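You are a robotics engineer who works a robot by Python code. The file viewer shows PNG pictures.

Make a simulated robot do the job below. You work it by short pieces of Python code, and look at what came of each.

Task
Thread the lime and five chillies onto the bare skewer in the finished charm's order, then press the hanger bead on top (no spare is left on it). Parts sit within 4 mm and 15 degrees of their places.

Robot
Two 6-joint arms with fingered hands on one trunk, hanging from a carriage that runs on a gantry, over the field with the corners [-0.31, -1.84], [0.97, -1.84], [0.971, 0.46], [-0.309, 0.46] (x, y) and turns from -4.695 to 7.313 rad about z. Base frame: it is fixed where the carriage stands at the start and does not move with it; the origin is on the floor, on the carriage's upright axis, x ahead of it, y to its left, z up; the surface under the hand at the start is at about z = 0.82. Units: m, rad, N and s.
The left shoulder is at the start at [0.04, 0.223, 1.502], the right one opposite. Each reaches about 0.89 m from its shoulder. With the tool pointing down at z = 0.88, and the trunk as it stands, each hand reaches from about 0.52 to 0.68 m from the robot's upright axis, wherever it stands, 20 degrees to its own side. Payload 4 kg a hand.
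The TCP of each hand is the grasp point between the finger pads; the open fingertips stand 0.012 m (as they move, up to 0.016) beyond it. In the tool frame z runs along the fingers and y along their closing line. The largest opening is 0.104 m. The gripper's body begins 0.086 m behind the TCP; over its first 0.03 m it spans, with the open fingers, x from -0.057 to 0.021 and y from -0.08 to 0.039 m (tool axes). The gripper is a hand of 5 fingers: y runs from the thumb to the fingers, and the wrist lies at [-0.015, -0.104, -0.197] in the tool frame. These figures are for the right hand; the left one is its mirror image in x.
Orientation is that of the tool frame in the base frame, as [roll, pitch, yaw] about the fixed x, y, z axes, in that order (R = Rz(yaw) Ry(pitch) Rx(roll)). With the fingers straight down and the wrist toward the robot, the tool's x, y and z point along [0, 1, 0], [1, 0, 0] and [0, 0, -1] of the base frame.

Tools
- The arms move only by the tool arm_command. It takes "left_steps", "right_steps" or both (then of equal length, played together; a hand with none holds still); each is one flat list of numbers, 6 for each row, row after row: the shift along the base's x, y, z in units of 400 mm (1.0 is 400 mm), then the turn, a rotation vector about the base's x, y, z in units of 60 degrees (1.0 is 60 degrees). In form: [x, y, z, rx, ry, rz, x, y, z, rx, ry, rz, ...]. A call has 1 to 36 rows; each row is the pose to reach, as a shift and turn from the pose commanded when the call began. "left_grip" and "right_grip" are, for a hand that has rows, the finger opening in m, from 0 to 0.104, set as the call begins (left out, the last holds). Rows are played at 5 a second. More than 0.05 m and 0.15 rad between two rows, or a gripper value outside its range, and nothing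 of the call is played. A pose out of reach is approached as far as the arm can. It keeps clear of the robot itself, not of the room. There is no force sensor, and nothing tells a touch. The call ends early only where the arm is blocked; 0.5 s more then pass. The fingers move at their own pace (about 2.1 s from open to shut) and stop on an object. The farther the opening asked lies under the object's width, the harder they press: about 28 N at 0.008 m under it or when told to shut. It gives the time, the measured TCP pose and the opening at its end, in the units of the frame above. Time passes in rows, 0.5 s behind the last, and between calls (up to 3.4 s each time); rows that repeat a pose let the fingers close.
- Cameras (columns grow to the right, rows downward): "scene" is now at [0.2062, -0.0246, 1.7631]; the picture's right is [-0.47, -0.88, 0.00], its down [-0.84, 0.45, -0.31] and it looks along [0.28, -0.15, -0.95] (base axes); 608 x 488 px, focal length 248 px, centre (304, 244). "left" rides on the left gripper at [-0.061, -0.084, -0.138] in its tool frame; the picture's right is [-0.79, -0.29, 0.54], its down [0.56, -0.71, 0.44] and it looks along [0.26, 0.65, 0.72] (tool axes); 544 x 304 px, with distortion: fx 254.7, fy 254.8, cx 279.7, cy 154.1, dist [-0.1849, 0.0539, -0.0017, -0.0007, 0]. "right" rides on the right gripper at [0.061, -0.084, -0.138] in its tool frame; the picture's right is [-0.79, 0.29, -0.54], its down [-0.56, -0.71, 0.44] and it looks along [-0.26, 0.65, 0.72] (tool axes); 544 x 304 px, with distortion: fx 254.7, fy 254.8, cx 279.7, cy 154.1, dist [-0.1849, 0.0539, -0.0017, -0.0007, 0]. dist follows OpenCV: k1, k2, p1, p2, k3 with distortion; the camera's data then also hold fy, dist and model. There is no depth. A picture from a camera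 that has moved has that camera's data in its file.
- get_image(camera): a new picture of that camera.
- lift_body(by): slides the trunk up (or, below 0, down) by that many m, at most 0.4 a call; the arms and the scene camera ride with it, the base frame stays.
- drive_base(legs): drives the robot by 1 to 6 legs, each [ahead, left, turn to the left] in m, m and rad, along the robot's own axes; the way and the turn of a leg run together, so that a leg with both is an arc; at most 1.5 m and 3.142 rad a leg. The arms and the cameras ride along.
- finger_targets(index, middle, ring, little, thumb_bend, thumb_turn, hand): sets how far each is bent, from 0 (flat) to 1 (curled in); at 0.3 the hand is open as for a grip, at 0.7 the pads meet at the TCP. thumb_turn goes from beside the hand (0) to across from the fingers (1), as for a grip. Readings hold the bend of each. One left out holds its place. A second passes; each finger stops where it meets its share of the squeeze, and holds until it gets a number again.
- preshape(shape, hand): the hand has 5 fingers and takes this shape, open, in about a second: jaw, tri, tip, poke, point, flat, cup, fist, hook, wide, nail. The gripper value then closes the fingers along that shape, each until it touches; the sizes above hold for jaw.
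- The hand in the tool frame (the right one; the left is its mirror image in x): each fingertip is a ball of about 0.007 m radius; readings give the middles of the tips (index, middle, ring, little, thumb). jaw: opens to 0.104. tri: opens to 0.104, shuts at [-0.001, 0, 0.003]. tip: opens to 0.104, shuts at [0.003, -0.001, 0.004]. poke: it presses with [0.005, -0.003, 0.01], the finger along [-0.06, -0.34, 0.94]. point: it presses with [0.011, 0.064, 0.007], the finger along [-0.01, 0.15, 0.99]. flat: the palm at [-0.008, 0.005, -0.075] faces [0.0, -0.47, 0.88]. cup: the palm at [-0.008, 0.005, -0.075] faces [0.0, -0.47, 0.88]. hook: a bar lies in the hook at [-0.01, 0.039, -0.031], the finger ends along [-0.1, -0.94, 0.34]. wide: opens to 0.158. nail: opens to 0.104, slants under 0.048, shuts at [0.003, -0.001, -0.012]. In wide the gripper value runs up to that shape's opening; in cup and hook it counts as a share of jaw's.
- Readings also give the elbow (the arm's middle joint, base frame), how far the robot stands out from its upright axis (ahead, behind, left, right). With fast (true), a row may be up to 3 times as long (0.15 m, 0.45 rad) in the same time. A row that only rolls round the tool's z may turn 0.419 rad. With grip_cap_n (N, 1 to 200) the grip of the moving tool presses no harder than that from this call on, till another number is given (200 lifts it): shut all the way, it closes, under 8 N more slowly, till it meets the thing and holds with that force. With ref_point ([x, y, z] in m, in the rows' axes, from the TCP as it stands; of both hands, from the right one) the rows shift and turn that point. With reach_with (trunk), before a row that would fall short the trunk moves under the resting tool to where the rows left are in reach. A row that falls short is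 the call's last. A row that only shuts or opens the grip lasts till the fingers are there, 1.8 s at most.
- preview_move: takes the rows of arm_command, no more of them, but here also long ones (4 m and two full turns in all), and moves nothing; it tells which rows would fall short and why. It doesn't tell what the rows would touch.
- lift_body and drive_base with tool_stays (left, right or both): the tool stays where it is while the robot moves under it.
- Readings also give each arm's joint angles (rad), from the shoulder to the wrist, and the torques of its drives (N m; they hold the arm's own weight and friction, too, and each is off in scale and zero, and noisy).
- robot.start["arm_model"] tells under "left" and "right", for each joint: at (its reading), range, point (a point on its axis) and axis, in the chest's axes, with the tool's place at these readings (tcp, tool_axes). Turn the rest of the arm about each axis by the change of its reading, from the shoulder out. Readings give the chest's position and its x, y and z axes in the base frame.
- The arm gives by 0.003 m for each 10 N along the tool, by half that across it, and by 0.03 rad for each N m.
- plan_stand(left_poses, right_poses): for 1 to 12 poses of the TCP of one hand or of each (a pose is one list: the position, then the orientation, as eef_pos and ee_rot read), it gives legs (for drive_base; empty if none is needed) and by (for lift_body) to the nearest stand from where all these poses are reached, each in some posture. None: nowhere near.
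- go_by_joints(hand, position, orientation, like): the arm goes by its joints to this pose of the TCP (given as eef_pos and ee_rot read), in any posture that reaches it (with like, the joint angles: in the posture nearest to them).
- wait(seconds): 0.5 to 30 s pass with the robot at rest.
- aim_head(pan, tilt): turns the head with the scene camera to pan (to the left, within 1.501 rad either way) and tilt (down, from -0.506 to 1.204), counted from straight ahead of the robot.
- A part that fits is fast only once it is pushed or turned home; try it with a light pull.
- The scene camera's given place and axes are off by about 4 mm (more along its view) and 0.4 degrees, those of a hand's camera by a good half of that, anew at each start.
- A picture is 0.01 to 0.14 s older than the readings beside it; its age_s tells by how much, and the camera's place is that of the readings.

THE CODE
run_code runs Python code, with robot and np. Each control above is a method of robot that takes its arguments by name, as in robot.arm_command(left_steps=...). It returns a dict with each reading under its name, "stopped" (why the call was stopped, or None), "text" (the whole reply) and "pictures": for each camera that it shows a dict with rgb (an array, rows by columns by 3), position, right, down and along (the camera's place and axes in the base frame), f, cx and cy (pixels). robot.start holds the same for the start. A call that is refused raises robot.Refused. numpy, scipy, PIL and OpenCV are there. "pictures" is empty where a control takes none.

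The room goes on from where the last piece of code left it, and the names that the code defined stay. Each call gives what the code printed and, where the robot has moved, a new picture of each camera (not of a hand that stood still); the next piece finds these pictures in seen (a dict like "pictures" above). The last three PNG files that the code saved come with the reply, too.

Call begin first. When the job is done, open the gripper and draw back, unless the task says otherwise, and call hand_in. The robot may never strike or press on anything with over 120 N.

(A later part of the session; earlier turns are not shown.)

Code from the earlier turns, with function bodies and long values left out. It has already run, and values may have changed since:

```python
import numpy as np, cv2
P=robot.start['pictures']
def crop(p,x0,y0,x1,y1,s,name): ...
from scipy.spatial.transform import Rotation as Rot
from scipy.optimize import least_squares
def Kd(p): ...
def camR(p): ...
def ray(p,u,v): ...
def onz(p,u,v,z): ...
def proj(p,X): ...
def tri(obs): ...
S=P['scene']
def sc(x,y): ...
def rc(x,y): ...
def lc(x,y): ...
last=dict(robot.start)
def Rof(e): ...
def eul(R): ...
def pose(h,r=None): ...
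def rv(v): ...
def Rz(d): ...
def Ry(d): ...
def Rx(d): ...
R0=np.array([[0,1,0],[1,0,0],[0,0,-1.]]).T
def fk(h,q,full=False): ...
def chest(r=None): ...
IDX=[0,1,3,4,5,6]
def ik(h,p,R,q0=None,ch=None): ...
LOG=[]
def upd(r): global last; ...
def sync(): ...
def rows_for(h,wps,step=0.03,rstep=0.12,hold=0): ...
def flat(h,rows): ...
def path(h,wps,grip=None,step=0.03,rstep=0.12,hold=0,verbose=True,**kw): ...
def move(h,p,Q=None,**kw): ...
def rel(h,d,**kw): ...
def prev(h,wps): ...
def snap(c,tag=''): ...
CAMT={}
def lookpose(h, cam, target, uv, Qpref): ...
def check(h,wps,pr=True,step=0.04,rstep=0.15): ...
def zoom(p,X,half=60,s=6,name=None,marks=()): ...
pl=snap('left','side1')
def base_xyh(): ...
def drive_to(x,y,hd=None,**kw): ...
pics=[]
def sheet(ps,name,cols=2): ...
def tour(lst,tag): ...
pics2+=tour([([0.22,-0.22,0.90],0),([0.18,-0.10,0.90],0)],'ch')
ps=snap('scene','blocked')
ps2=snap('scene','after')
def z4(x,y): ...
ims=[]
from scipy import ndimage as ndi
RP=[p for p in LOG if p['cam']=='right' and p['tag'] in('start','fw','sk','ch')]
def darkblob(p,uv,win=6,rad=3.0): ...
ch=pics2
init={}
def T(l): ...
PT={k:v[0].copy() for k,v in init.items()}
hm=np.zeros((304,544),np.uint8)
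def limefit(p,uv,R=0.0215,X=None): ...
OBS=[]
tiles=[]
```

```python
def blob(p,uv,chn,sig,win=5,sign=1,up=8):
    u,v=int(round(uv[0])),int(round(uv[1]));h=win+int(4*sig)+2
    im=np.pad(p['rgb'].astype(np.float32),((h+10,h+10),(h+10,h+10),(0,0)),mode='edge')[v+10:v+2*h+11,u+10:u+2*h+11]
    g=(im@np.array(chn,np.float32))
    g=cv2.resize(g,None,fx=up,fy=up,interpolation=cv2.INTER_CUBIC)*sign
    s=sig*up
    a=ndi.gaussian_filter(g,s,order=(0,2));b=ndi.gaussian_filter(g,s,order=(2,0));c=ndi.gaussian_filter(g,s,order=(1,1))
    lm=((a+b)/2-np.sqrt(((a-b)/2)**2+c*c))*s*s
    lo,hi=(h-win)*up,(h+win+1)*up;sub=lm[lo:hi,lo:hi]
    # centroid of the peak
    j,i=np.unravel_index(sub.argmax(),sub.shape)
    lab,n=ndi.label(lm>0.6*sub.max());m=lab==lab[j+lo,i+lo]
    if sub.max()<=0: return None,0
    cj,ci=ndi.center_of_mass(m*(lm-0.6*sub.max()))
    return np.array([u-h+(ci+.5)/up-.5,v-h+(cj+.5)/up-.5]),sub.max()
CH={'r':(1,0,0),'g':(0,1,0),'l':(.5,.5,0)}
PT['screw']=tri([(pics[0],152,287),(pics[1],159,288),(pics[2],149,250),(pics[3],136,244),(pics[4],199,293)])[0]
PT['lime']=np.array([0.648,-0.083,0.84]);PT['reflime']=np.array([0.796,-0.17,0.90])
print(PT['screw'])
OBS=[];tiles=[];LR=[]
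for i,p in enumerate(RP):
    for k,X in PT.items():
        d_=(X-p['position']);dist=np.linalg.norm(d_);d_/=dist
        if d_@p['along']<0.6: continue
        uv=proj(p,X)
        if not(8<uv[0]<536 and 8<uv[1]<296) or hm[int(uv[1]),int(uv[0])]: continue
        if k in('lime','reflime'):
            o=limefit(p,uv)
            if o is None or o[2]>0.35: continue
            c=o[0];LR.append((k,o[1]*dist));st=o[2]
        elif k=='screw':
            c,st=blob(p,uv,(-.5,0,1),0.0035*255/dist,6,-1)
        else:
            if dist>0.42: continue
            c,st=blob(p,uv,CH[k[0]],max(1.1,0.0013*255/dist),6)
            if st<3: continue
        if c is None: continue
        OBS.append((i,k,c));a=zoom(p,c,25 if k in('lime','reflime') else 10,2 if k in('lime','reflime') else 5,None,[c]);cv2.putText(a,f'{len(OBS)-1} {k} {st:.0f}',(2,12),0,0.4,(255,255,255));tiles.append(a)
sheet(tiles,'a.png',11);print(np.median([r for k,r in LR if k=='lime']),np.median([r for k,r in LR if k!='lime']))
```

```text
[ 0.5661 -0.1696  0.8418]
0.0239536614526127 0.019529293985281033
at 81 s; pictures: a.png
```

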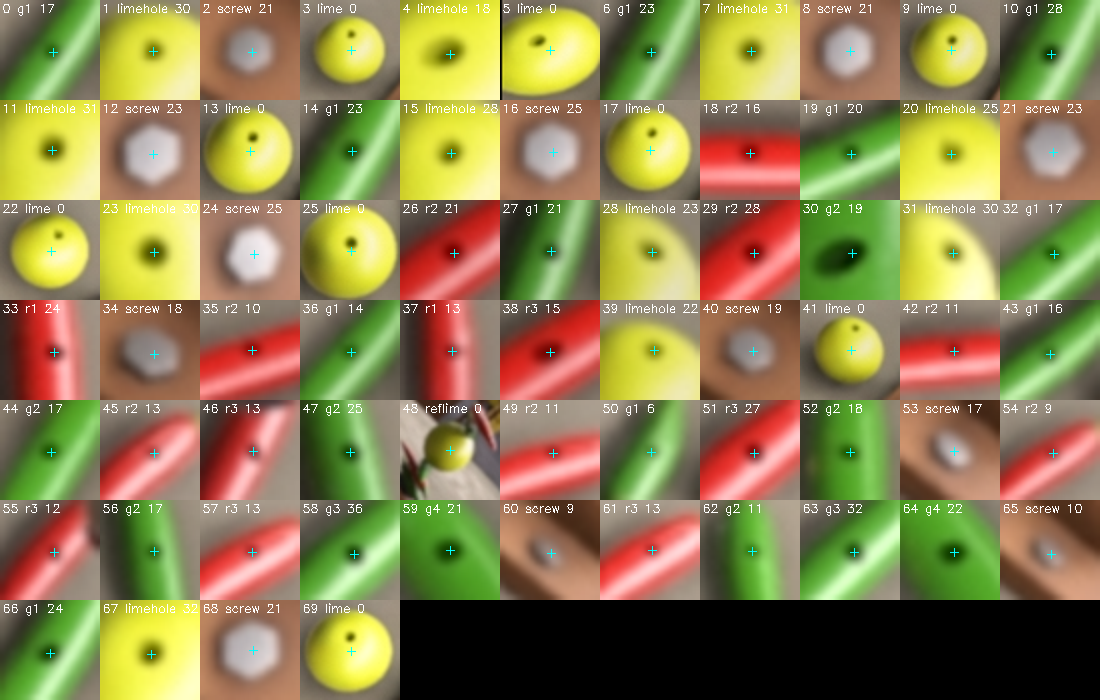

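```python
for p in RP[:6]:
    t,Q=p['tool'];print(Q.T@(p['position']-t),np.degrees(Rot.from_matrix((Q.T@camR(p))@CAMT['right'][1].T).as_rotvec()))
OBS=[o for j,o in enumerate(OBS) if j not in(30,48,5,4)]
keys=[k for k in PT if any(o[1]==k for o in OBS)]
def adj(p,he,dp=None):
    q=dict(p);Rc=camR(p);pos=np.array(p['position'])+Rc@he[:3];Rc=Rc@rv(he[3:6])
    if dp is not None: pos=pos+dp[:3];Rc=rv(dp[3:])@Rc
    q['position']=pos;q['right'],q['down'],q['along']=Rc.T
    if len(he)>6: q['f']=p['f']*(1+he[6]);q['fy']=p['fy']*(1+he[6])
    return q
def BA(pl,obs,keys,PT,sp=0.0008,sr=0.002,fs=1e-5,extra=None):
    n=len(pl)
    def f(x):
        he=x[:7];dp=x[7:7+6*n].reshape(n,6);X=x[7+6*n:].reshape(-1,3)
        res=[he[:3]/0.003,he[3:6]/0.006,[he[6]/fs],(dp[:,:3]/sp).ravel(),(dp[:,3:]/sr).ravel()]
        ee=[]
        for i in range(n):
            oo=[o for o in obs if o[0]==i]
            if not oo: continue
            q=adj(pl[i],he,dp[i]);ee.append((np.atleast_2d(proj(q,X[[keys.index(o[1]) for o in oo]]))-np.array([o[2] for o in oo])).ravel())
        ee=np.concatenate(ee);f.ee=ee
        if extra: res.append(extra(dict(zip(keys,X))))
        return np.concatenate(res+[np.sign(ee)*np.sqrt(2*(np.sqrt(1+(ee/0.3)**2)-1))])
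    x0=np.r_[np.zeros(7+6*n),np.array([PT[k] for k in keys]).ravel()]
    s=least_squares(f,x0,x_scale=1e-3,max_nfev=40);f(s.x)
    sd=np.sqrt(np.diag(np.linalg.pinv(s.jac.T@s.jac)))
    print('rms px',np.sqrt((f.ee**2).mean()),'cost',s.cost,'he',s.x[:7],'sd',sd[:7])
    X=s.x[7+6*n:].reshape(-1,3)
    for k,a,b in zip(keys,X,sd[7+6*n:].reshape(-1,3)): print(k,a,b)
    return s.x[:7],s.x[7:7+6*n].reshape(n,6),dict(zip(keys,X))
heR,dpR,PX=BA(RP,OBS,keys,PT,fs=0.005)
print((dpR*1000).round(1))
```

```text
[ 0.0595 -0.083  -0.1387] [-0.0039 -0.0023 -0.0016]
[ 0.0595 -0.0831 -0.1366] [-0.0429  0.0335  0.0842]
[ 0.0595 -0.0836 -0.1373] [-0.0613  0.0839  0.0219]
[ 0.0608 -0.0826 -0.1366] [0.0073 0.1483 0.0029]
[ 0.06   -0.0856 -0.1372] [ 0.0348 -0.028  -0.0213]
[ 0.0617 -0.0846 -0.1358] [-0.1058  0.1718 -0.0365]
rms px 0.09862034912423635 cost 18.54035569437858 he [-0.001   0.0035 -0.0028 -0.006  -0.0007 -0.0028 -0.0016] sd [0.002  0.0018 0.0024 0.0025 0.0027 0.0019 0.0034]
r2 [ 0.5039 -0.0429  0.8275] [0.0011 0.0011 0.0032]
g1 [ 0.5406 -0.1078  0.8271] [0.001  0.001  0.0032]
r1 [ 0.4925 -0.2851  0.8268] [0.0023 0.0013 0.0052]
r3 [ 0.3683 -0.1548  0.8273] [0.0011 0.0011 0.0031]
g2 [0.4005 0.0108 0.8275] [0.0012 0.0011 0.0032]
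g3 [ 0.2543 -0.1881  0.8226] [0.0062 0.0021 0.0123]
g4 [ 0.2023 -0.0591  0.823 ] [0.0035 0.0053 0.0124]
limehole [ 0.6395 -0.0854  0.8625] [0.0011 0.0011 0.0032]
screw [ 0.5607 -0.172   0.8313] [0.001  0.001  0.0032]
lime [ 0.6395 -0.0857  0.8409] [0.0011 0.0011 0.0034]
[[-0.1  0.5 -0.3  1.   0.6  0.3]
 [-0.  -0.  -0.   0.   0.   0. ]
 [-0.2 -0.  -0.  -0.   0.4 -0.1]
 [ 0.1 -0.4  0.2 -1.  -0.3 -0.1]
 [ 0.9  0.6  0.3  1.2 -2.  -0.2]
 [ 0.5 -0.6  0.2 -1.  -0.9 -0.9]
 [-0.2  0.   0.1 -0.3  0.4  0.6]
 [-0.   0.3  0.3  0.4 -0.4  0.1]
 [-0.2 -0.1 -0.3 -0.1  0.7  0.1]
 [ 0.2 -0.1  0.1 -0.1 -0.4 -0.2]
 [ 0.3  0.6 -0.1  0.8 -0.4 -0.3]
 [-0.6  0.  -0.3  0.   1.3  0.2]
 [-0.3  1.  -0.6  1.7  0.9  1.3]
 [-0.2  0.1  0.5  0.5 -0.8 -0.5]
 [-0.2 -0.8  0.6 -1.6 -0.3 -1.3]
 [ 0.2 -0.  -0.1 -0.1  0.2  1.2]
 [ 0.3 -0.1 -0.3 -0.1 -0.3 -0.3]
 [-0.7 -0.8 -0.2 -1.8  1.5  0.1]]
at 81 s; pictures: none, as the robot has not moved
```

```python
upd(robot.lift_body(by=-0.07,tool_stays='right'));sync();print(chest()[0])
drive_to(0.0,0.15,0)
def tour2(h,lst,tag):
    out=[]
    for p_,Q_ in lst:
        o=check(h,[(p_,Q_)],pr=False)
        if o[:,6].max()>1e-3 or o[:,1].min()<-0.17 or o[:,7].min()<0.05: print('skip',p_,o[-1].round(2));continue
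        move(h,p_,Q_);out.append(snap(h,tag))
    return out
lst=[]
tg=[0.53,-0.09,0.83]
for cam,Qp in [([0.42,-0.08,1.08],Ry(15)@R0),([0.38,-0.12,1.02],Ry(-25)@R0),([0.36,-0.10,0.98],Ry(-40)@R0),([0.42,-0.16,1.06],Rx(30)@R0),([0.45,-0.20,1.05],Rz(40)@Rx(20)@R0),([0.42,-0.04,1.06],Rx(-25)@R0),([0.47,-0.09,1.09],Ry(25)@R0)]:
    p_,Q_=lookpose('right',cam,tg,(160,170),Qp);print(p_,Q_[:,2],ik('right',p_,Q_))
    lst.append((p_,Q_))
```

```text
[0.1029 0.1471 1.4552]
base [ 0.0004  0.1498 -0.0013] L [0.6525 0.2068 1.087 ] R [ 0.5308 -0.2137  1.0359]
[ 0.4979 -0.1581  0.9478] [-0.0129 -0.1052 -0.9944] (array([ 0.0494,  0.0324,  0.    ,  1.7018, -0.0988, -1.1182,  0.04  ]), np.float64(4.481199868737517e-12), np.float64(0.4338090758949812))
[ 0.4965 -0.1724  0.9045] [ 0.2428  0.0298 -0.9696] (array([-0.0897,  0.1711,  0.    ,  1.628 ,  0.2342, -0.6471, -0.0554]), np.float64(1.1169256993179317e-12), np.float64(0.5724957424229042))
[ 0.4917 -0.1651  0.8901] [ 0.4115 -0.0414 -0.9105] (array([-0.1549,  0.0931,  0.    ,  1.529 , -0.0004, -0.3051,  0.0623]), np.float64(4.0871770328172036e-12), np.float64(0.4945089428440382))
[ 0.495  -0.1909  0.9081] [-0.0014  0.2577 -0.9662] (array([ 0.0283,  0.2961,  0.    ,  1.5786,  0.4616, -0.9672,  0.159 ]), np.float64(1.6609930186837994e-13), np.float64(0.6975597107510959))
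[ 0.5529 -0.1844  0.9128] [ 0.0074  0.1542 -0.988 ] (array([ 0.3173,  0.34  ,  0.    ,  1.2497,  0.9097, -1.0999, -0.7701]), np.float64(3.0466217786848966e-11), np.float64(0.74139734896817))
[ 0.5084 -0.1364  0.948 ] [ 0.0192 -0.3205 -0.947 ] (array([ 0.0667, -0.1164,  0.    ,  1.6265, -0.3773, -1.0223, -0.1112]), np.float64(1.3730286171421209e-08), np.float64(0.2850448342633833))
[ 0.5222 -0.1626  0.9428] [-0.1977 -0.0704 -0.9777] (array([ 0.2372,  0.0584,  0.    ,  1.5095, -0.025 , -1.2996,  0.0094]), np.float64(4.4468638050544545e-12), np.float64(0.45984237088174257))
at 84 s; pictures: scene, right, left
```

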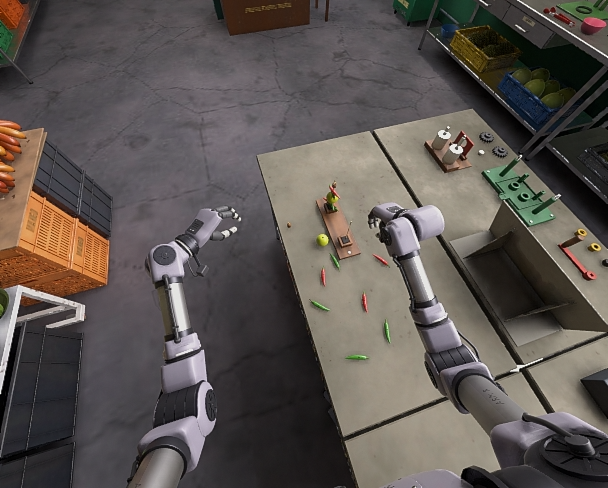

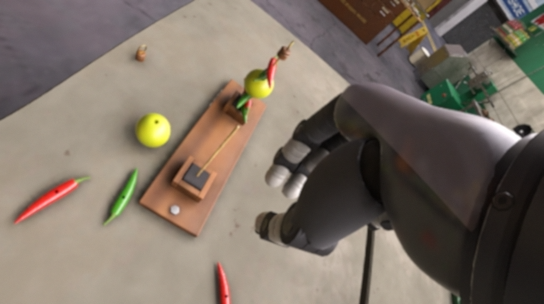

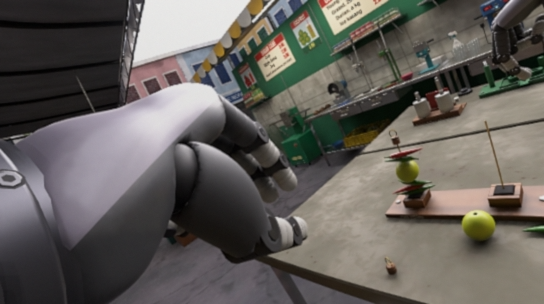

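```python
def viewpose(h,Q,target,uv,dist):
    t,Rc=CAMT[h];pp=P[h];o,r=ray(pp,*uv);dt=Rc@(camR(pp).T@r)
    return np.array(target)-Q@dt*dist-Q@t
HB=np.array([[x,y,z] for x in(-0.06,0.025) for y in(-0.05,0.05) for z in(-0.13,-0.06)]+[[x,y,0.011] for x in(-0.02,0.02) for y in(-0.035,0.035)])
lst=[]
for Q_,uv,dist in [(Ry(-35)@R0,(170,200),0.28),(Ry(-50)@R0,(170,250),0.27),(Rx(35)@R0,(170,170),0.29),(Rz(35)@Rx(25)@Ry(-20)@R0,(170,170),0.3),(Rx(-25)@R0,(130,120),0.3),(Ry(22)@R0,(170,80),0.32)]:
    p_=viewpose('right',Q_,[0.51,-0.09,0.83],uv,dist);B=HB@Q_.T+p_
    print(p_,'zmin',B[:,2].min().round(3),'xmax',B[:,0].max().round(3),ik('right',p_,Q_)[0].round(2))
    lst.append((p_,Q_))
```

```text
[ 0.4277 -0.1469  0.9239] zmin 0.895 xmax 0.463 [-0.4   0.08  0.    1.68 -0.16 -0.03  0.24]
[ 0.4339 -0.1214  0.9331] zmin 0.899 xmax 0.465 [-0.38  0.    0.    1.57 -0.    0.33  0.  ]
[ 0.4684 -0.2214  0.8879] zmin 0.867 xmax 0.518 [ 0.04  0.54  0.    1.33  1.31 -0.87 -0.26]
[ 0.503  -0.2337  0.8963] zmin 0.868 xmax 0.574 [ 0.36  0.55  0.    0.84  1.65 -1.16 -1.16]
[ 0.4506 -0.1686  0.9913] zmin 0.973 xmax 0.501 [-0.07 -0.12  0.    1.88 -0.48 -1.13 -0.15]
[ 0.4322 -0.225   0.9638] zmin 0.941 xmax 0.527 [ 0.09  0.33  0.    1.75  0.33 -1.57  0.06]
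at 84 s; pictures: none, as the robot has not moved
```

```python
Q_=Ry(-25)@R0
lst=[(np.array([0.47,-0.2,1.0]),R0),lst[5],lst[4],(viewpose('right',Q_,[0.52,-0.09,0.83],(190,210),0.28),Q_),lst[2],(lst[3][0]+[-0.02,0,0.01],lst[3][1]),(np.array([0.46,-0.2,0.95]),R0)]
def tour2(h,lst,tag):
    out=[]
    for p_,Q_ in lst:
        o=check(h,[(p_,Q_)],pr=False)
        jump=np.abs(np.diff(np.vstack([np.array(last[h+'_joint angles'])[IDX],o[:,:6]]),axis=0)).max()
        if o[:,6].max()>1e-3 or o[:,1].min()<-0.17 or o[:,7].min()<0.05 or jump>0.5: print('skip',p_,o[-1].round(2),jump);continue
        r=move(h,p_,Q_)
        if r.get('stopped'): break
        out.append(snap(h,tag))
    return out
pics3=tour2('right',lst,'tilt');sheet(pics3,'a.png')
```

```text
right at [ 0.4728 -0.1999  0.9982] err mm [ 2.8  0.1 -1.8] rot err deg [-0.06 -0.15  0.13] w 0.0219
right at [ 0.4338 -0.2258  0.9622] err mm [ 1.6 -0.8 -1.6] rot err deg [ 0.23 -0.19  0.01] w 0.0219
right at [ 0.4502 -0.1692  0.9901] err mm [-0.4 -0.6 -1.2] rot err deg [-0.1  -0.03  0.14] w 0.0219
right at [ 0.4554 -0.125   0.9326] err mm [ 0.7 -0.9 -2. ] rot err deg [ 0.   -0.01  0.18] w 0.0219
right at [ 0.4698 -0.2212  0.8869] err mm [ 1.4  0.2 -1. ] rot err deg [ 0.07  0.07 -0.17] w 0.0219
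right at [ 0.4832 -0.2326  0.9061] err mm [ 0.2  1.1 -0.2] rot err deg [ 0.15 -0.25 -0.17] w 0.0219
right at [ 0.4607 -0.2007  0.9486] err mm [ 0.7 -0.7 -1.4] rot err deg [ 0.4  -0.21  0.01] w 0.0219
at 95 s; pictures: scene, right, a.png
```

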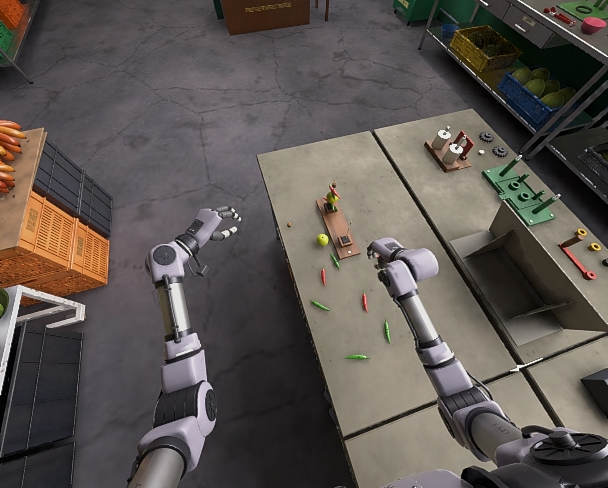

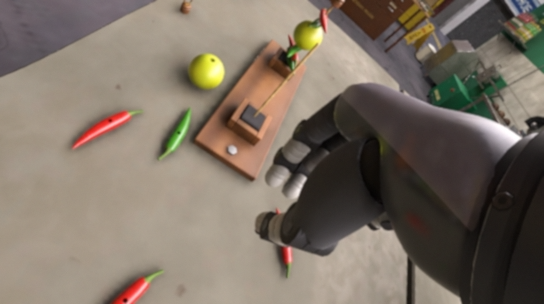

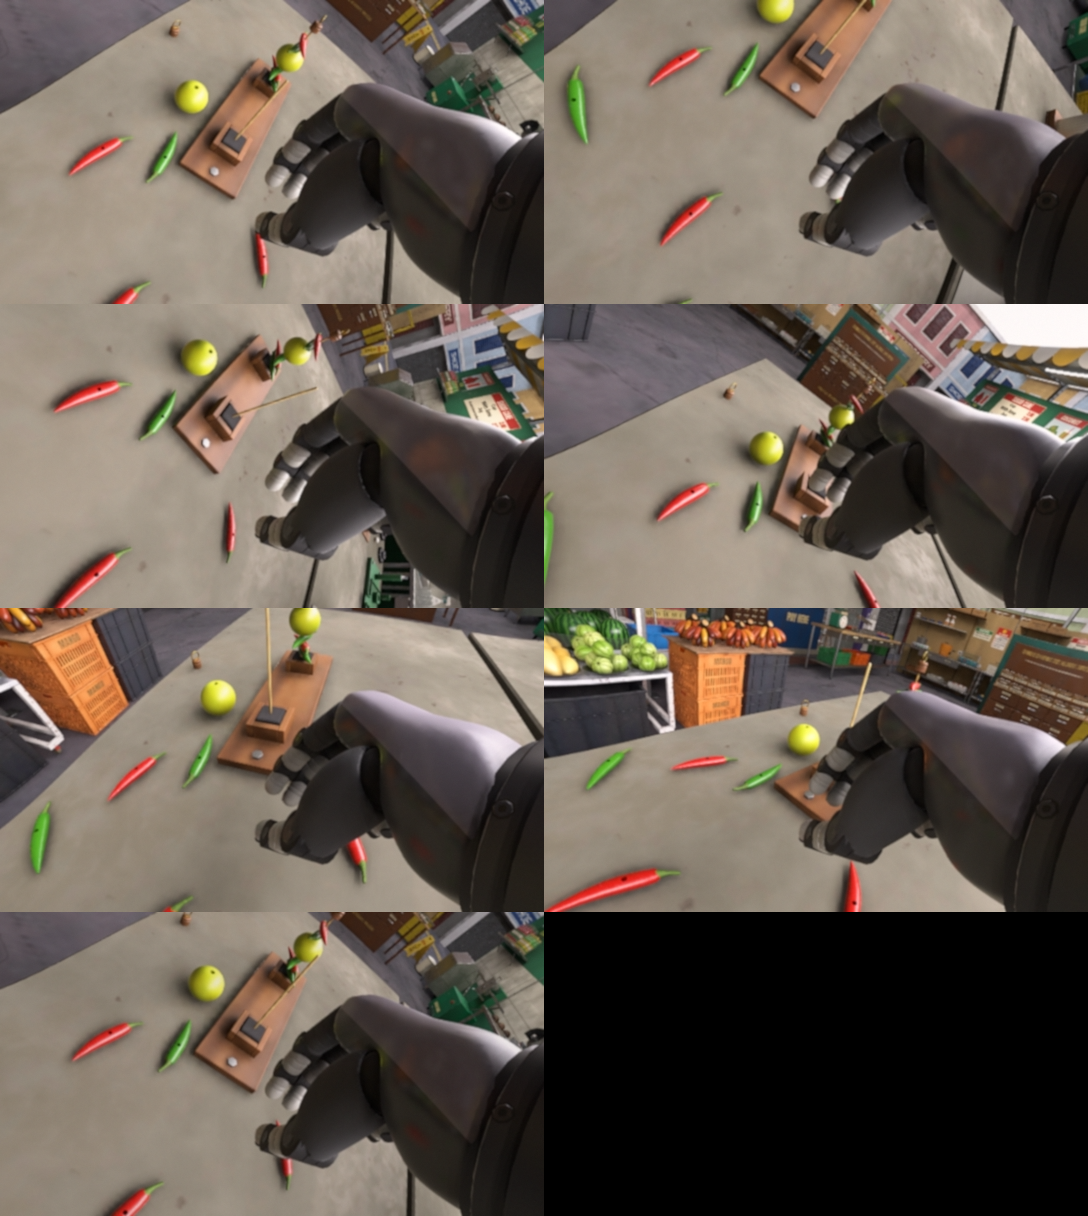

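```python
RP+=pics3
def detect(pl,PTS,he,mask=hm,win=4,dmax=0.42):
    obs=[];tiles=[]
    for i,p0 in enumerate(pl):
        p=adj(p0,he)
        for k,X in PTS.items():
            d_=(X-p['position']);dist=np.linalg.norm(d_);d_/=dist
            if d_@p['along']<0.62: continue
            uv=proj(p,X)
            if not(8<uv[0]<536 and 8<uv[1]<296) or mask[int(uv[1]),int(uv[0])]: continue
            if k in('lime','reflime'):
                o=limefit(p,uv)
                if o is None or o[2]>0.35: continue
                c=o[0];st=o[1]*dist*1000
            elif k=='screw':
                c,st=blob(p,uv,(-.5,0,1),0.0035*255/dist,win,-1)
            else:
                if dist>dmax: continue
                c,st=blob(p,uv,CH[k[0]],max(1.1,0.0013*255/dist),win)
                if st<6: continue
            if c is None: continue
            obs.append((i,k,c));a=zoom(p,c,25 if k in('lime','reflime') else 10,2 if k in('lime','reflime') else 5,None,[c]);cv2.putText(a,f'{len(obs)-1} {k} {st:.0f}',(2,12),0,0.4,(255,255,255));tiles.append(a)
    return obs,tiles
PX['g3']=onz(adj(ch[8],heR),215,187,0.8275);PX['g4']=onz(adj(ch[8],heR),53,146,0.8275)
OBS,tiles=detect(RP,PX,heR)
sheet(tiles,'a.png',12)
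def samez(X): 
    z=np.array([X[k][2] for k in X if k[0] in 'rg' and len(k)==2]);return (z-z.mean())/0.0006
heR,dpR,PX=BA(RP,OBS,keys,PX,fs=0.003,extra=samez)
print((dpR*1000).std(0))
```

```text
rms px 0.12206381457030868 cost 33.22776845507092 he [ 0.0005  0.0028 -0.0051 -0.0052 -0.0002 -0.0026 -0.0013] sd [0.001  0.001  0.001  0.0019 0.002  0.0015 0.002 ]
r2 [ 0.5037 -0.0434  0.8305] [0.0009 0.0007 0.001 ]
g1 [ 0.5405 -0.1082  0.8301] [0.0009 0.0007 0.001 ]
r1 [ 0.492  -0.2854  0.8303] [0.001  0.0008 0.0011]
r3 [ 0.3679 -0.1552  0.8303] [0.0009 0.0008 0.0009]
g2 [0.4002 0.0103 0.8305] [0.0009 0.0008 0.001 ]
g3 [ 0.2515 -0.1878  0.8303] [0.001  0.0009 0.0011]
g4 [ 0.2007 -0.0614  0.8303] [0.001  0.0009 0.0011]
limehole [ 0.6394 -0.0858  0.8652] [0.0009 0.0008 0.001 ]
screw [ 0.5606 -0.1724  0.8344] [0.0009 0.0007 0.001 ]
lime [ 0.639  -0.0863  0.8444] [0.0009 0.0008 0.0011]
[0.4151 0.5177 0.2675 0.9838 0.7869 0.719 ]
at 95 s; pictures: a.png
```

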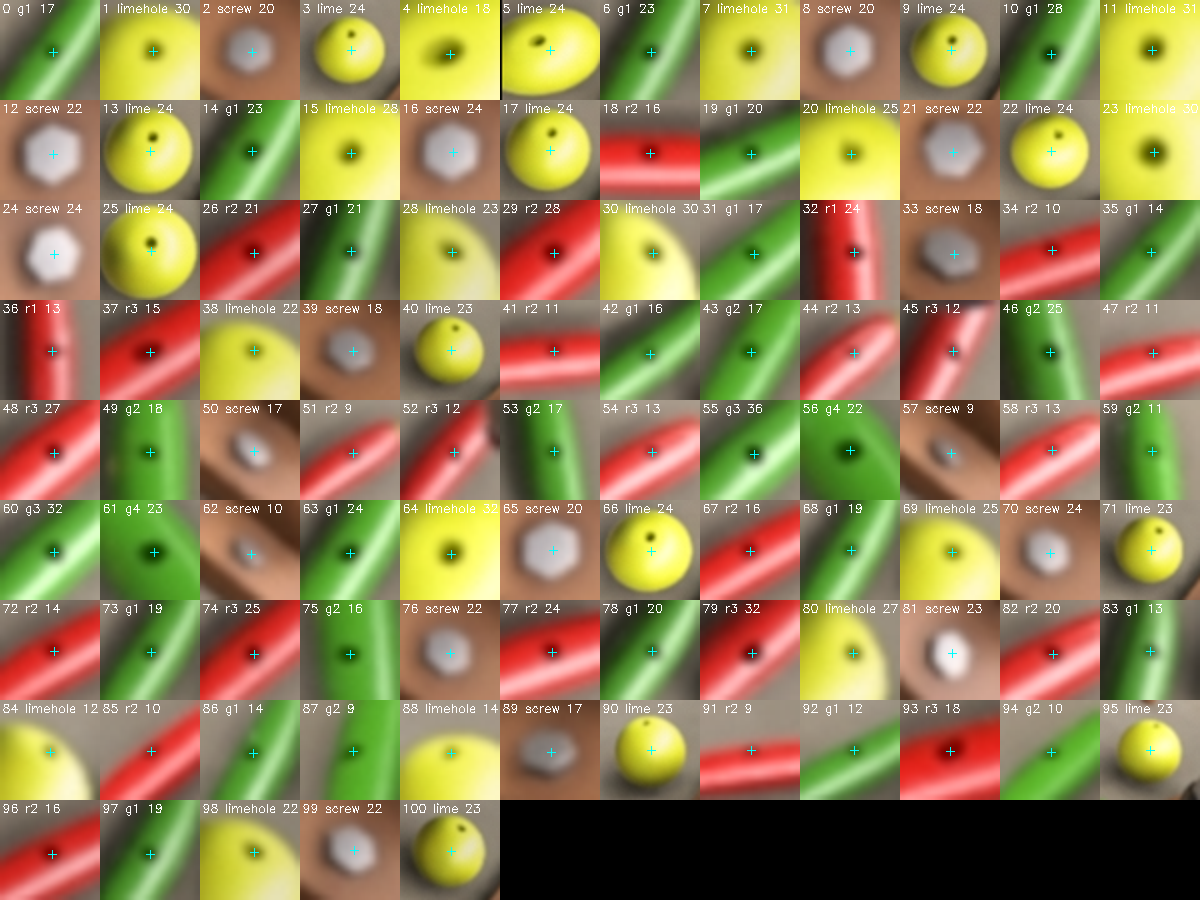

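```python
RA=[adj(p,heR,dpR[i]) for i,p in enumerate(RP)]
ix={id(p):i for i,p in enumerate(RP)}
def A(p): return RA[ix[id(p)]]
tip,e=tri([(A(pics[1]),231.0,220.0),(A(pics[2]),212,163),(A(pics[3]),223,184),(A(pics[4]),250,223),(A(pics3[2]),315,84),(A(pics3[5]),324,56)]);print(tip,e)
foot,e=tri([(A(pics[1]),185,247),(A(pics[2]),176,207),(A(pics[3]),180,221),(A(pics[4]),198,248),(A(pics3[4]),270,103)]);print(foot,e)
use=[pics[0],pics[1],pics[2],pics[3],pics[4],pics3[2],pics3[5],RP[1]]
tl=[zoom(A(p),tip,12,10,None,[tip]) for p in use]+[zoom(A(p),foot,12,10,None,[foot]) for p in [pics[0],pics[1],pics[2],pics[3],pics[4],pics3[2],pics3[4],RP[1]]]
sheet(tl,'a.png',4)
```

```text
[ 0.6111 -0.172   0.9843] [0.0012 0.0007 0.0014 0.001  0.001  0.0022]
[ 0.6105 -0.1718  0.8579] [0.0014 0.0026 0.0005 0.0012 0.0009]
at 95 s; pictures: a.png
```

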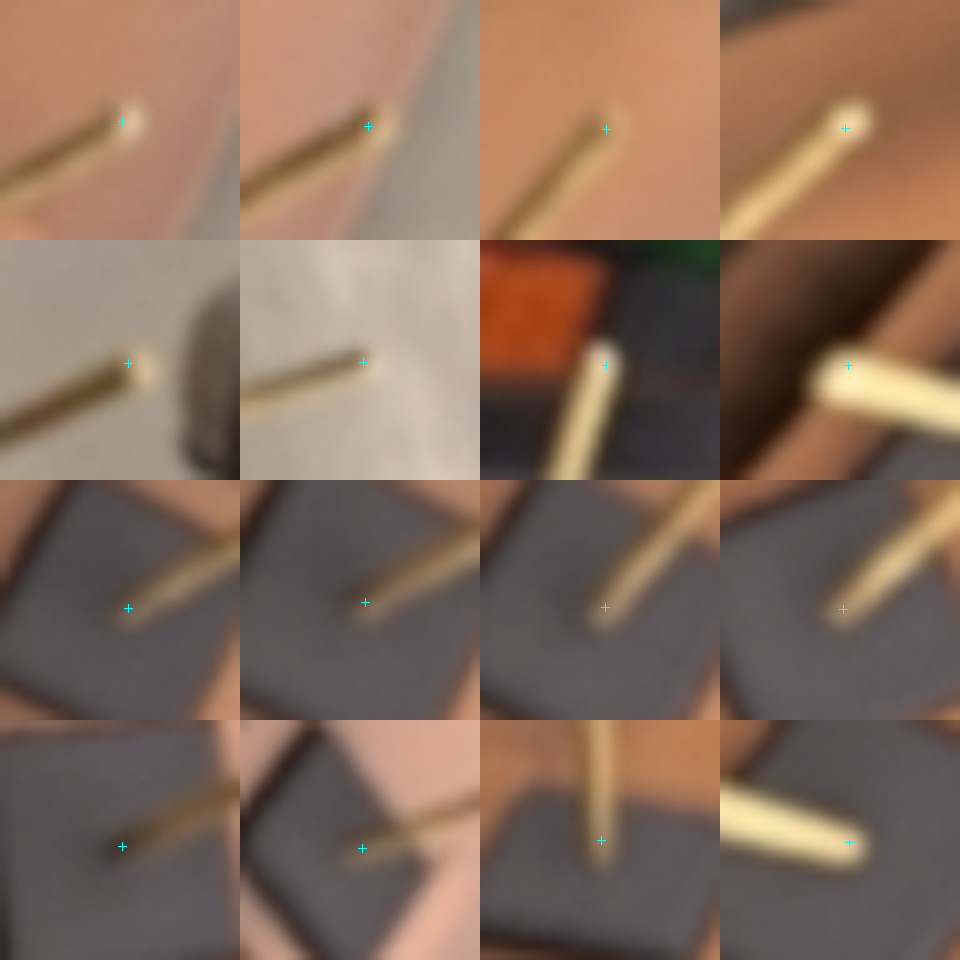

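```python
d=[(.6,0),(.8,.1),(.1,-.2),(.5,-.6),(.9,.6),(.5,.1),(-.4,-.8),(-.5,1.6)]
tip,e=tri([(A(p),*(proj(A(p),tip)+dd)) for p,dd in zip(use,d)]);print(tip,e)
PC=np.array([0.779,-0.172,0.92])
sheet([zoom(A(RP[1]),PC,60,5),zoom(A(pics[4]),PC,60,5),zoom(A(pics[1]),PC,60,5),zoom(pl,PC,75,4)],'a.png')
for p,h in [(A(RP[1]),60),(A(pics[4]),60),(A(pics[1]),60),(pl,75)]: print(np.round(proj(p,PC))-h)
bead,e=tri([(A(RP[1]),29,109),(A(pics[1]),118,88),(A(pics[4]),14,134),(A(pics3[4]),197,57)]);print(bead,e)
sheet([zoom(A(p),bead+[0,0,0.005],15,10,None,[bead]) for p in (RP[1],pics[4],pics[1],pics3[4],pics3[5],pics[3])],'b.png',3)
```

```text
[ 0.6107 -0.1721  0.9853] [0.0004 0.0003 0.0002 0.0005 0.0002 0.0003 0.0006 0.0007]
[103.  87.]
[140.  32.]
[203.  60.]
[351.  47.]
[0.7578 0.0231 0.8228] [0.0033 0.0015 0.002  0.0013]
at 95 s; pictures: a.png, b.png
```

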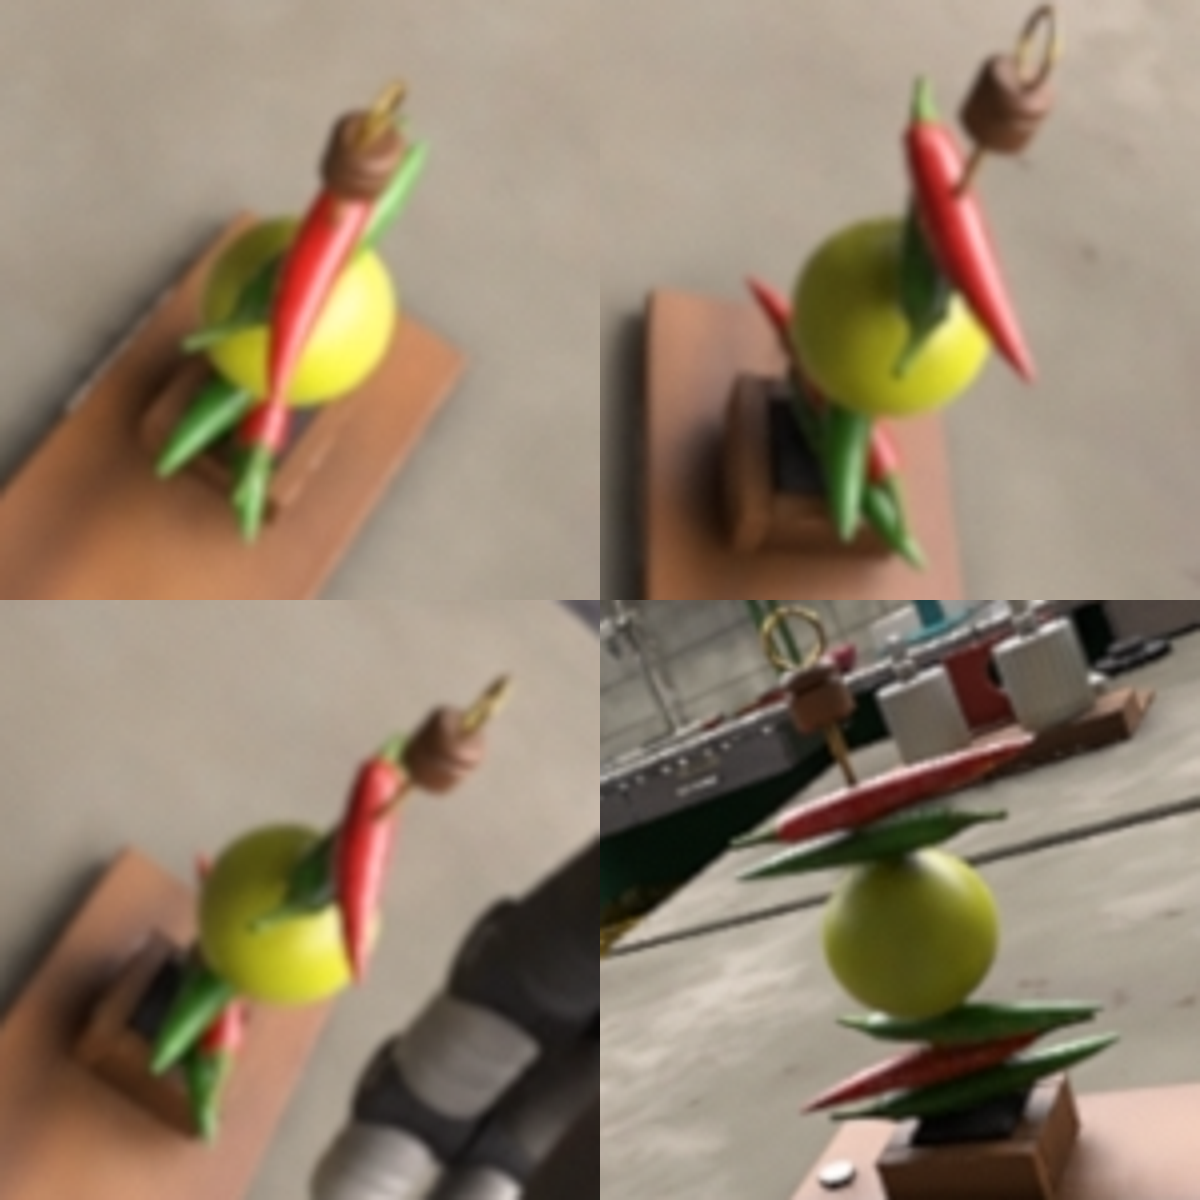

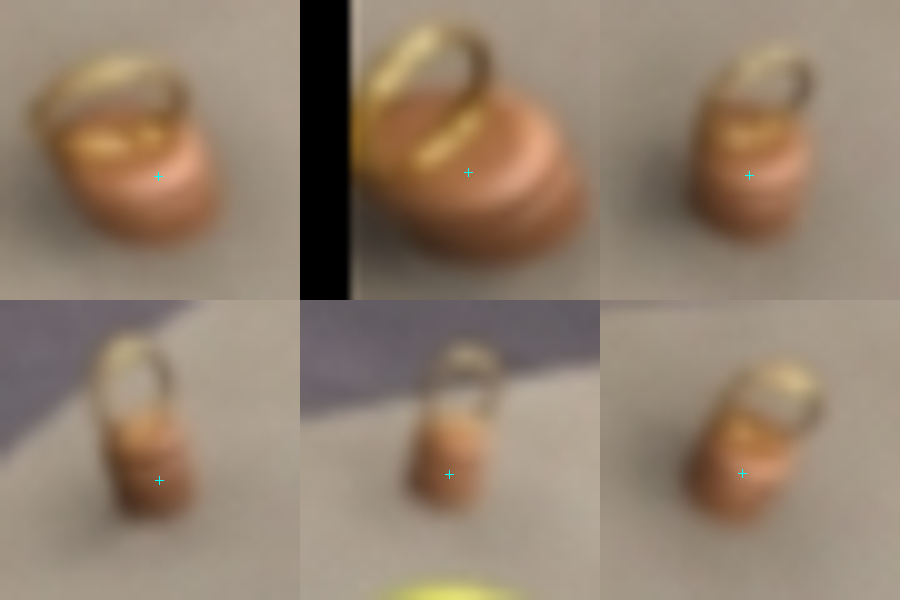

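```python
def ortho(p,c,z,half=0.06,res=0.0004,ang=0):
    n=int(2*half/res);g=(np.arange(n)-(n-1)/2)*res
    a,b=np.meshgrid(g,-g);ca,sa=np.cos(np.radians(ang)),np.sin(np.radians(ang))
    X=np.c_[c[0]+(a*ca-b*sa).ravel(),c[1]+(a*sa+b*ca).ravel(),np.full(n*n,z)]
    uv=proj(p,X).reshape(n,n,2).astype(np.float32)
    return cv2.remap(p['rgb'],uv[...,0],uv[...,1],cv2.INTER_CUBIC)
best=dict(g1=pics[2],g2=pics3[1],g3=ch[8],g4=ch[8],r1=ch[2],r2=pics3[2],r3=pics3[1])
tl=[];AZ={}
for k,p in best.items():
    o=ortho(A(p),PX[k],0.8253).copy();f=o.astype(float)
    m=((f.max(2)-f.min(2))/(f.max(2)+1)>0.36);lab,n=ndi.label(m);m=lab==lab[150,150] if lab[150,150] else lab==np.bincount(lab[135:165,135:165].ravel())[1:].argmax()+1
    yy,xx=np.nonzero(m);xy=np.c_[xx-149.5,149.5-yy]*0.4;near=np.linalg.norm(xy,axis=1)<25
    w,v=np.linalg.eigh(np.cov(xy[near].T));AZ[k]=np.degrees(np.arctan2(v[1,1],v[0,1]))%180
    s=xy@v[:,1];print(k,'az',AZ[k].round(1),'centre',xy[near].mean(0),'width',np.sqrt(12*w[0]).round(1),'ext',s.min().round(),s.max().round())
    cv2.drawMarker(o,(150,150),(0,255,255),0,9);cv2.putText(o,k,(3,14),0,0.5,(255,255,255));tl.append(o)
tl.append(ortho(A(pics[1]),tip,0.8575))
sheet(tl,'a.png',4)
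def pk(i,x,y):
    x0,y0=[(103,87),(140,32),(203,60)][i];return ([A(RP[1]),A(pics[4]),A(pics[1])][i],x0+(x+.5)/5-.5,y0+(y+.5)/5-.5)
pb=tri([pk(0,362,155),pk(1,405,103),pk(2,445,150)]);print('pattern bead',pb)
for n,l in dict(G1tip=[pk(0,250,542),pk(1,322,567),pk(2,210,542)],R2tip=[pk(1,148,277),pk(2,198,255)],G3tip=[pk(0,160,475),pk(1,247,540),pk(2,157,467)],G5stem=[pk(0,185,346),pk(1,298,376),pk(2,252,325)],R6tip=[pk(0,272,420),pk(1,433,382),pk(2,357,382)],R6stem=[pk(1,322,76),pk(2,402,135)]).items():
    X,e=tri(l);d=X-pb[0];print(n,X,np.degrees(np.arctan2(d[1],d[0])).round(),np.hypot(*d[:2]).round(3),e)
```

```text
g1 az 6.4 centre [-0.0302  0.6566] width 14.7 ext -44.0 39.0
g2 az 43.7 centre [0.0748 0.089 ] width 14.3 ext -39.0 45.0
g3 az 163.2 centre [-1.2692  0.6015] width 14.2 ext -33.0 45.0
g4 az 71.1 centre [-0.3177  0.3244] width 13.3 ext -40.0 46.0
r1 az 29.5 centre [0.0276 0.7163] width 15.8 ext -45.0 39.0
r2 az 163.0 centre [0.0235 0.3504] width 16.0 ext -33.0 46.0
r3 az 162.6 centre [-0.094   0.0288] width 15.3 ext -38.0 46.0
pattern bead (array([ 0.7815, -0.1719,  0.9837]), array([0.0004, 0.0001, 0.0004]))
G1tip [ 0.7401 -0.1929  0.8611] -153.0 0.046 [0.0008 0.0001 0.0007]
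R2tip [ 0.819  -0.1463  0.872 ] 34.0 0.045 [0.0006 0.0006]
G3tip [ 0.7343 -0.166   0.8838] 173.0 0.048 [0.0005 0.0006 0.0009]
G5stem [ 0.7423 -0.161   0.9399] 164.0 0.041 [0.0002 0.0005 0.0006]
R6tip [ 0.7353 -0.1863  0.9518] -163.0 0.048 [0.0018 0.0009 0.001 ]
R6stem [ 0.8225 -0.1687  0.9505] 4.0 0.041 [0.0004 0.0004]
at 95 s; pictures: a.png
```

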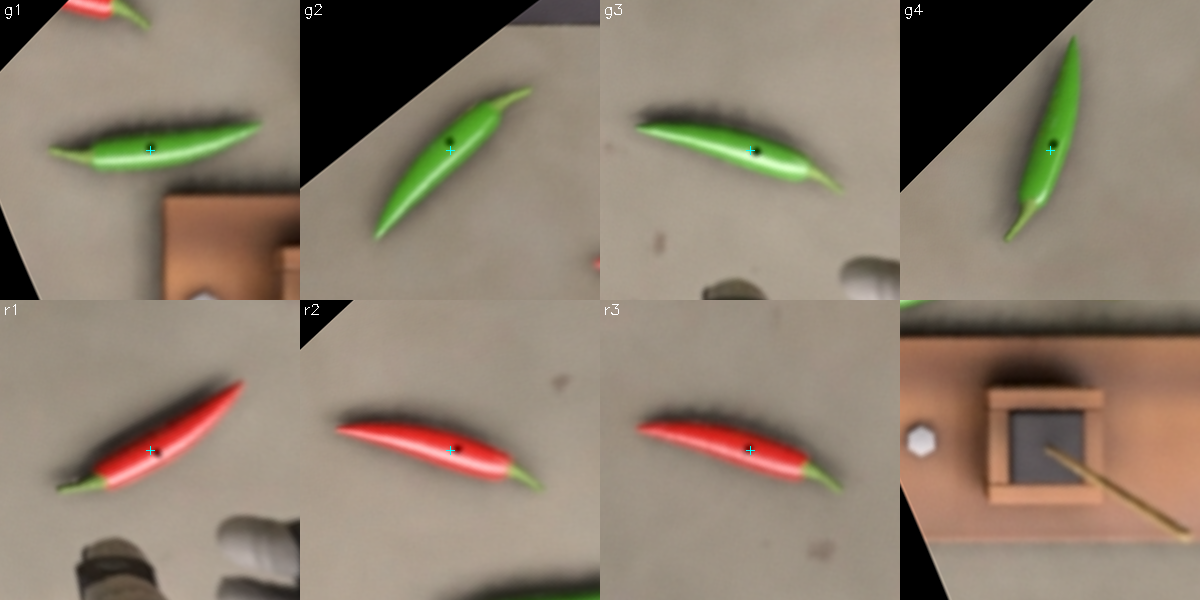

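```python
TIP=tip.copy();ZT=0.8197
def chest_at(x,y,hd,z): return np.array([x,y,z]),Rz(hd)
def stand_for(p,hd,a=0.53,b=-0.26):
    v=Rz(hd)@np.array([a,b,0]);return p[0]-v[0],p[1]-v[1]
tR=np.mean([p['tool'][1].T@(A(p)['position']-p['tool'][0]) for p in RP],0)
RR=Rot.from_matrix([p['tool'][1].T@camR(A(p)) for p in RP]).mean().as_matrix()
print(tR,np.std([p['tool'][1].T@(A(p)['position']-p['tool'][0]) for p in RP],0))
def toolcam(p):
    q=dict(p);q['position']=tR;q['right'],q['down'],q['along']=RR.T;q['f']=254.7*(1+heR[6]);q['fy']=254.8*(1+heR[6]);return q
p=snap('right','x');ft=np.array(last['right_fingertips'])
circ=[ft[i]+RR@np.array([np.cos(a),np.sin(a),0])*0.007 for i in(0,1,4) for a in np.arange(0,6.28,0.52)]
zoom(toolcam(p),(280,200),45,10,'a.png',circ+list(ft[[0,1,4]]))
HD=-60;sx,sy=stand_for(TIP,HD,0.53,-0.27);print(sx,sy)
chs=chest_at(sx,sy,HD,1.42)
HBL=HB*[-1,1,1]
rng=np.random.default_rng(0);res=[]
tL,RL=CAMT['left']
for it in range(30000):
    q=np.array([rng.uniform(-0.2,0.9),rng.uniform(-0.13,0.3),0,rng.uniform(0.5,2.0),rng.uniform(-0.5,2.0),rng.uniform(-1.4,0.6),rng.uniform(-2,1)])
    a,b=fk('left',q);pw=chs[1]@a+chs[0];Qw=chs[1]@b
    cam=pw+Qw@tL;Rc=Qw@RL
    if not 0.97<cam[2]<1.08: continue
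    ok=True
    for X in (TIP+[0,0,0.03],TIP-[0,0,0.13]):
        v=Rc.T@(X-cam)
        if not(v[2]>0 and 0.25<v[0]/v[2]<1.05 and abs(v[1]/v[2])<0.55): ok=False
    if not ok: continue
    B=HBL@Qw.T+pw
    dp=np.linalg.norm(B[:,:2]-[0.7815,-0.172],axis=1).min()
    if dp<0.11 or B[:,2].min()<0.91: continue
    v=Rc.T@(TIP-cam);d=cam-TIP
    res.append((v[2],np.linalg.norm(d),np.degrees(np.arctan2(d[1],d[0])),cam[2],dp,*q))
res=np.array(sorted(res));print(res[:12].round(2))
```

```text
[ 0.0594 -0.089  -0.14  ] [0.0005 0.0008 0.0007]
a.png x0,y0,s 235 155 10
0.5795212966548569 0.4218531721819267
[[ 0.31  0.4  50.86  1.04  0.13  0.04 -0.09  0.    1.66  1.4  -0.8  -1.01]
 [ 0.32  0.42 40.78  1.03  0.14  0.26  0.01  0.    1.27  1.58 -0.89 -0.74]
 [ 0.32  0.39 51.66  0.99  0.12  0.09 -0.06  0.    1.4   1.66 -0.82 -1.11]
 [ 0.32  0.45 53.49  1.05  0.2  -0.15 -0.07  0.    1.82  1.07 -0.7  -0.26]
 [ 0.32  0.43 54.58  0.99  0.17 -0.05  0.    0.    1.57  1.75 -0.72 -1.28]
 [ 0.33  0.42 55.11  0.98  0.16 -0.03  0.    0.    1.51  1.85 -0.77 -1.44]
 [ 0.33  0.43 35.3   1.06  0.14  0.43 -0.01  0.    1.21  1.09 -1.17 -0.73]
 [ 0.33  0.44 30.17  1.08  0.15  0.44  0.    0.    1.15  1.05 -1.22  0.04]
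 [ 0.33  0.42 30.17  1.03  0.12  0.73 -0.    0.    0.64  1.36 -1.17 -1.18]
 [ 0.34  0.45 27.17  1.07  0.15  0.74  0.03  0.    0.79  1.27 -1.19 -1.12]
 [ 0.34  0.42 53.69  1.04  0.16 -0.07 -0.13  0.    1.68  1.17 -0.83 -0.38]
 [ 0.35  0.45 46.52  1.04  0.18  0.1   0.01  0.    1.68  1.08 -0.98 -0.89]]
at 95 s; pictures: a.png
```

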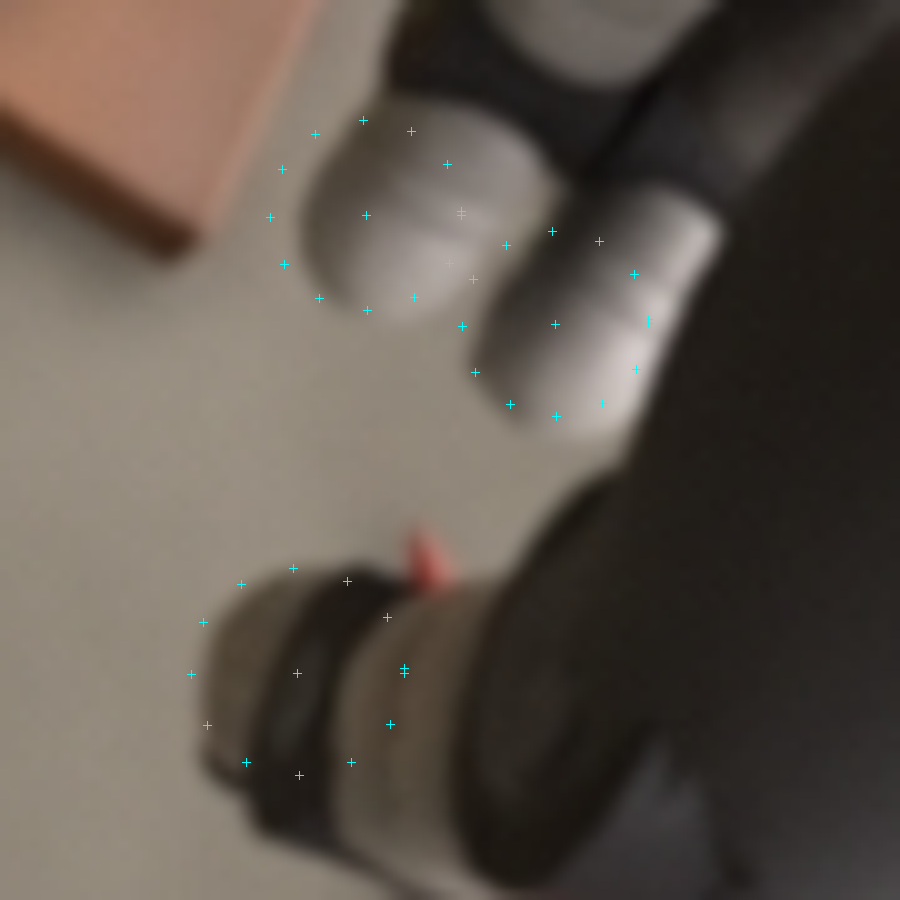

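```python
def Qy(yaw): return Rz(yaw)@R0
def ok_path(h,wps):
    o=check(h,wps,pr=False)
    jump=np.abs(np.diff(np.vstack([np.array(last[h+'_joint angles'])[IDX],o[:,:6]]),axis=0)).max()
    good=not(o[:,6].max()>1e-3 or o[:,1].min()<-0.17 or o[:,7].min()<0.03 or jump>0.5)
    if not good: print('BAD PATH',o.round(2))
    return good
def go(h,p,Q=None,**kw):
    assert ok_path(h,[(p,Q)])
    r=move(h,p,Q,**kw);assert not r.get('stopped');return r
go('right',[0.48,-0.12,1.06],R0)
upd(robot.lift_body(by=-0.035,tool_stays='both'));sync()
x,y=stand_for(PX['g2'],-35,0.45,-0.23);print(x,y)
drive_to(x,y,-35)
upd(robot.aim_head(pan=-0.3,tilt=1.0))
yaw=AZ['g2']-90
def grasp_pose(hole,yaw,xoff=0.007,z=None):
    Q=Qy(yaw);p=np.array([hole[0],hole[1],z])-Q[:,0]*xoff;return p,Q
go('right',*grasp_pose(PX['g2'],yaw,0.007,0.88),grip=0.034)
p=snap('right','g2 hover');zoom(adj(p,heR),PX['g2'],60,7,'a.png',[PX['g2']])
```

```text
right at [ 0.4817 -0.1213  1.0581] err mm [ 1.7 -1.3 -1.9] rot err deg [ 0.17 -0.26  0.24] w 0.0219
0.16350040721546305 0.45686059291997444
base [ 0.1651  0.4612 -0.6222] L [0.7298 0.1278 1.0861] R [ 0.4014 -0.0398  1.0577]
right at [0.3958 0.0041 0.8803] err mm [ 0.7 -1.4  0.3] rot err deg [ 0.3  -0.27  0.15] w 0.0349
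a.png x0,y0,s 174 152 7
at 104 s; pictures: scene, right, left, a.png
```

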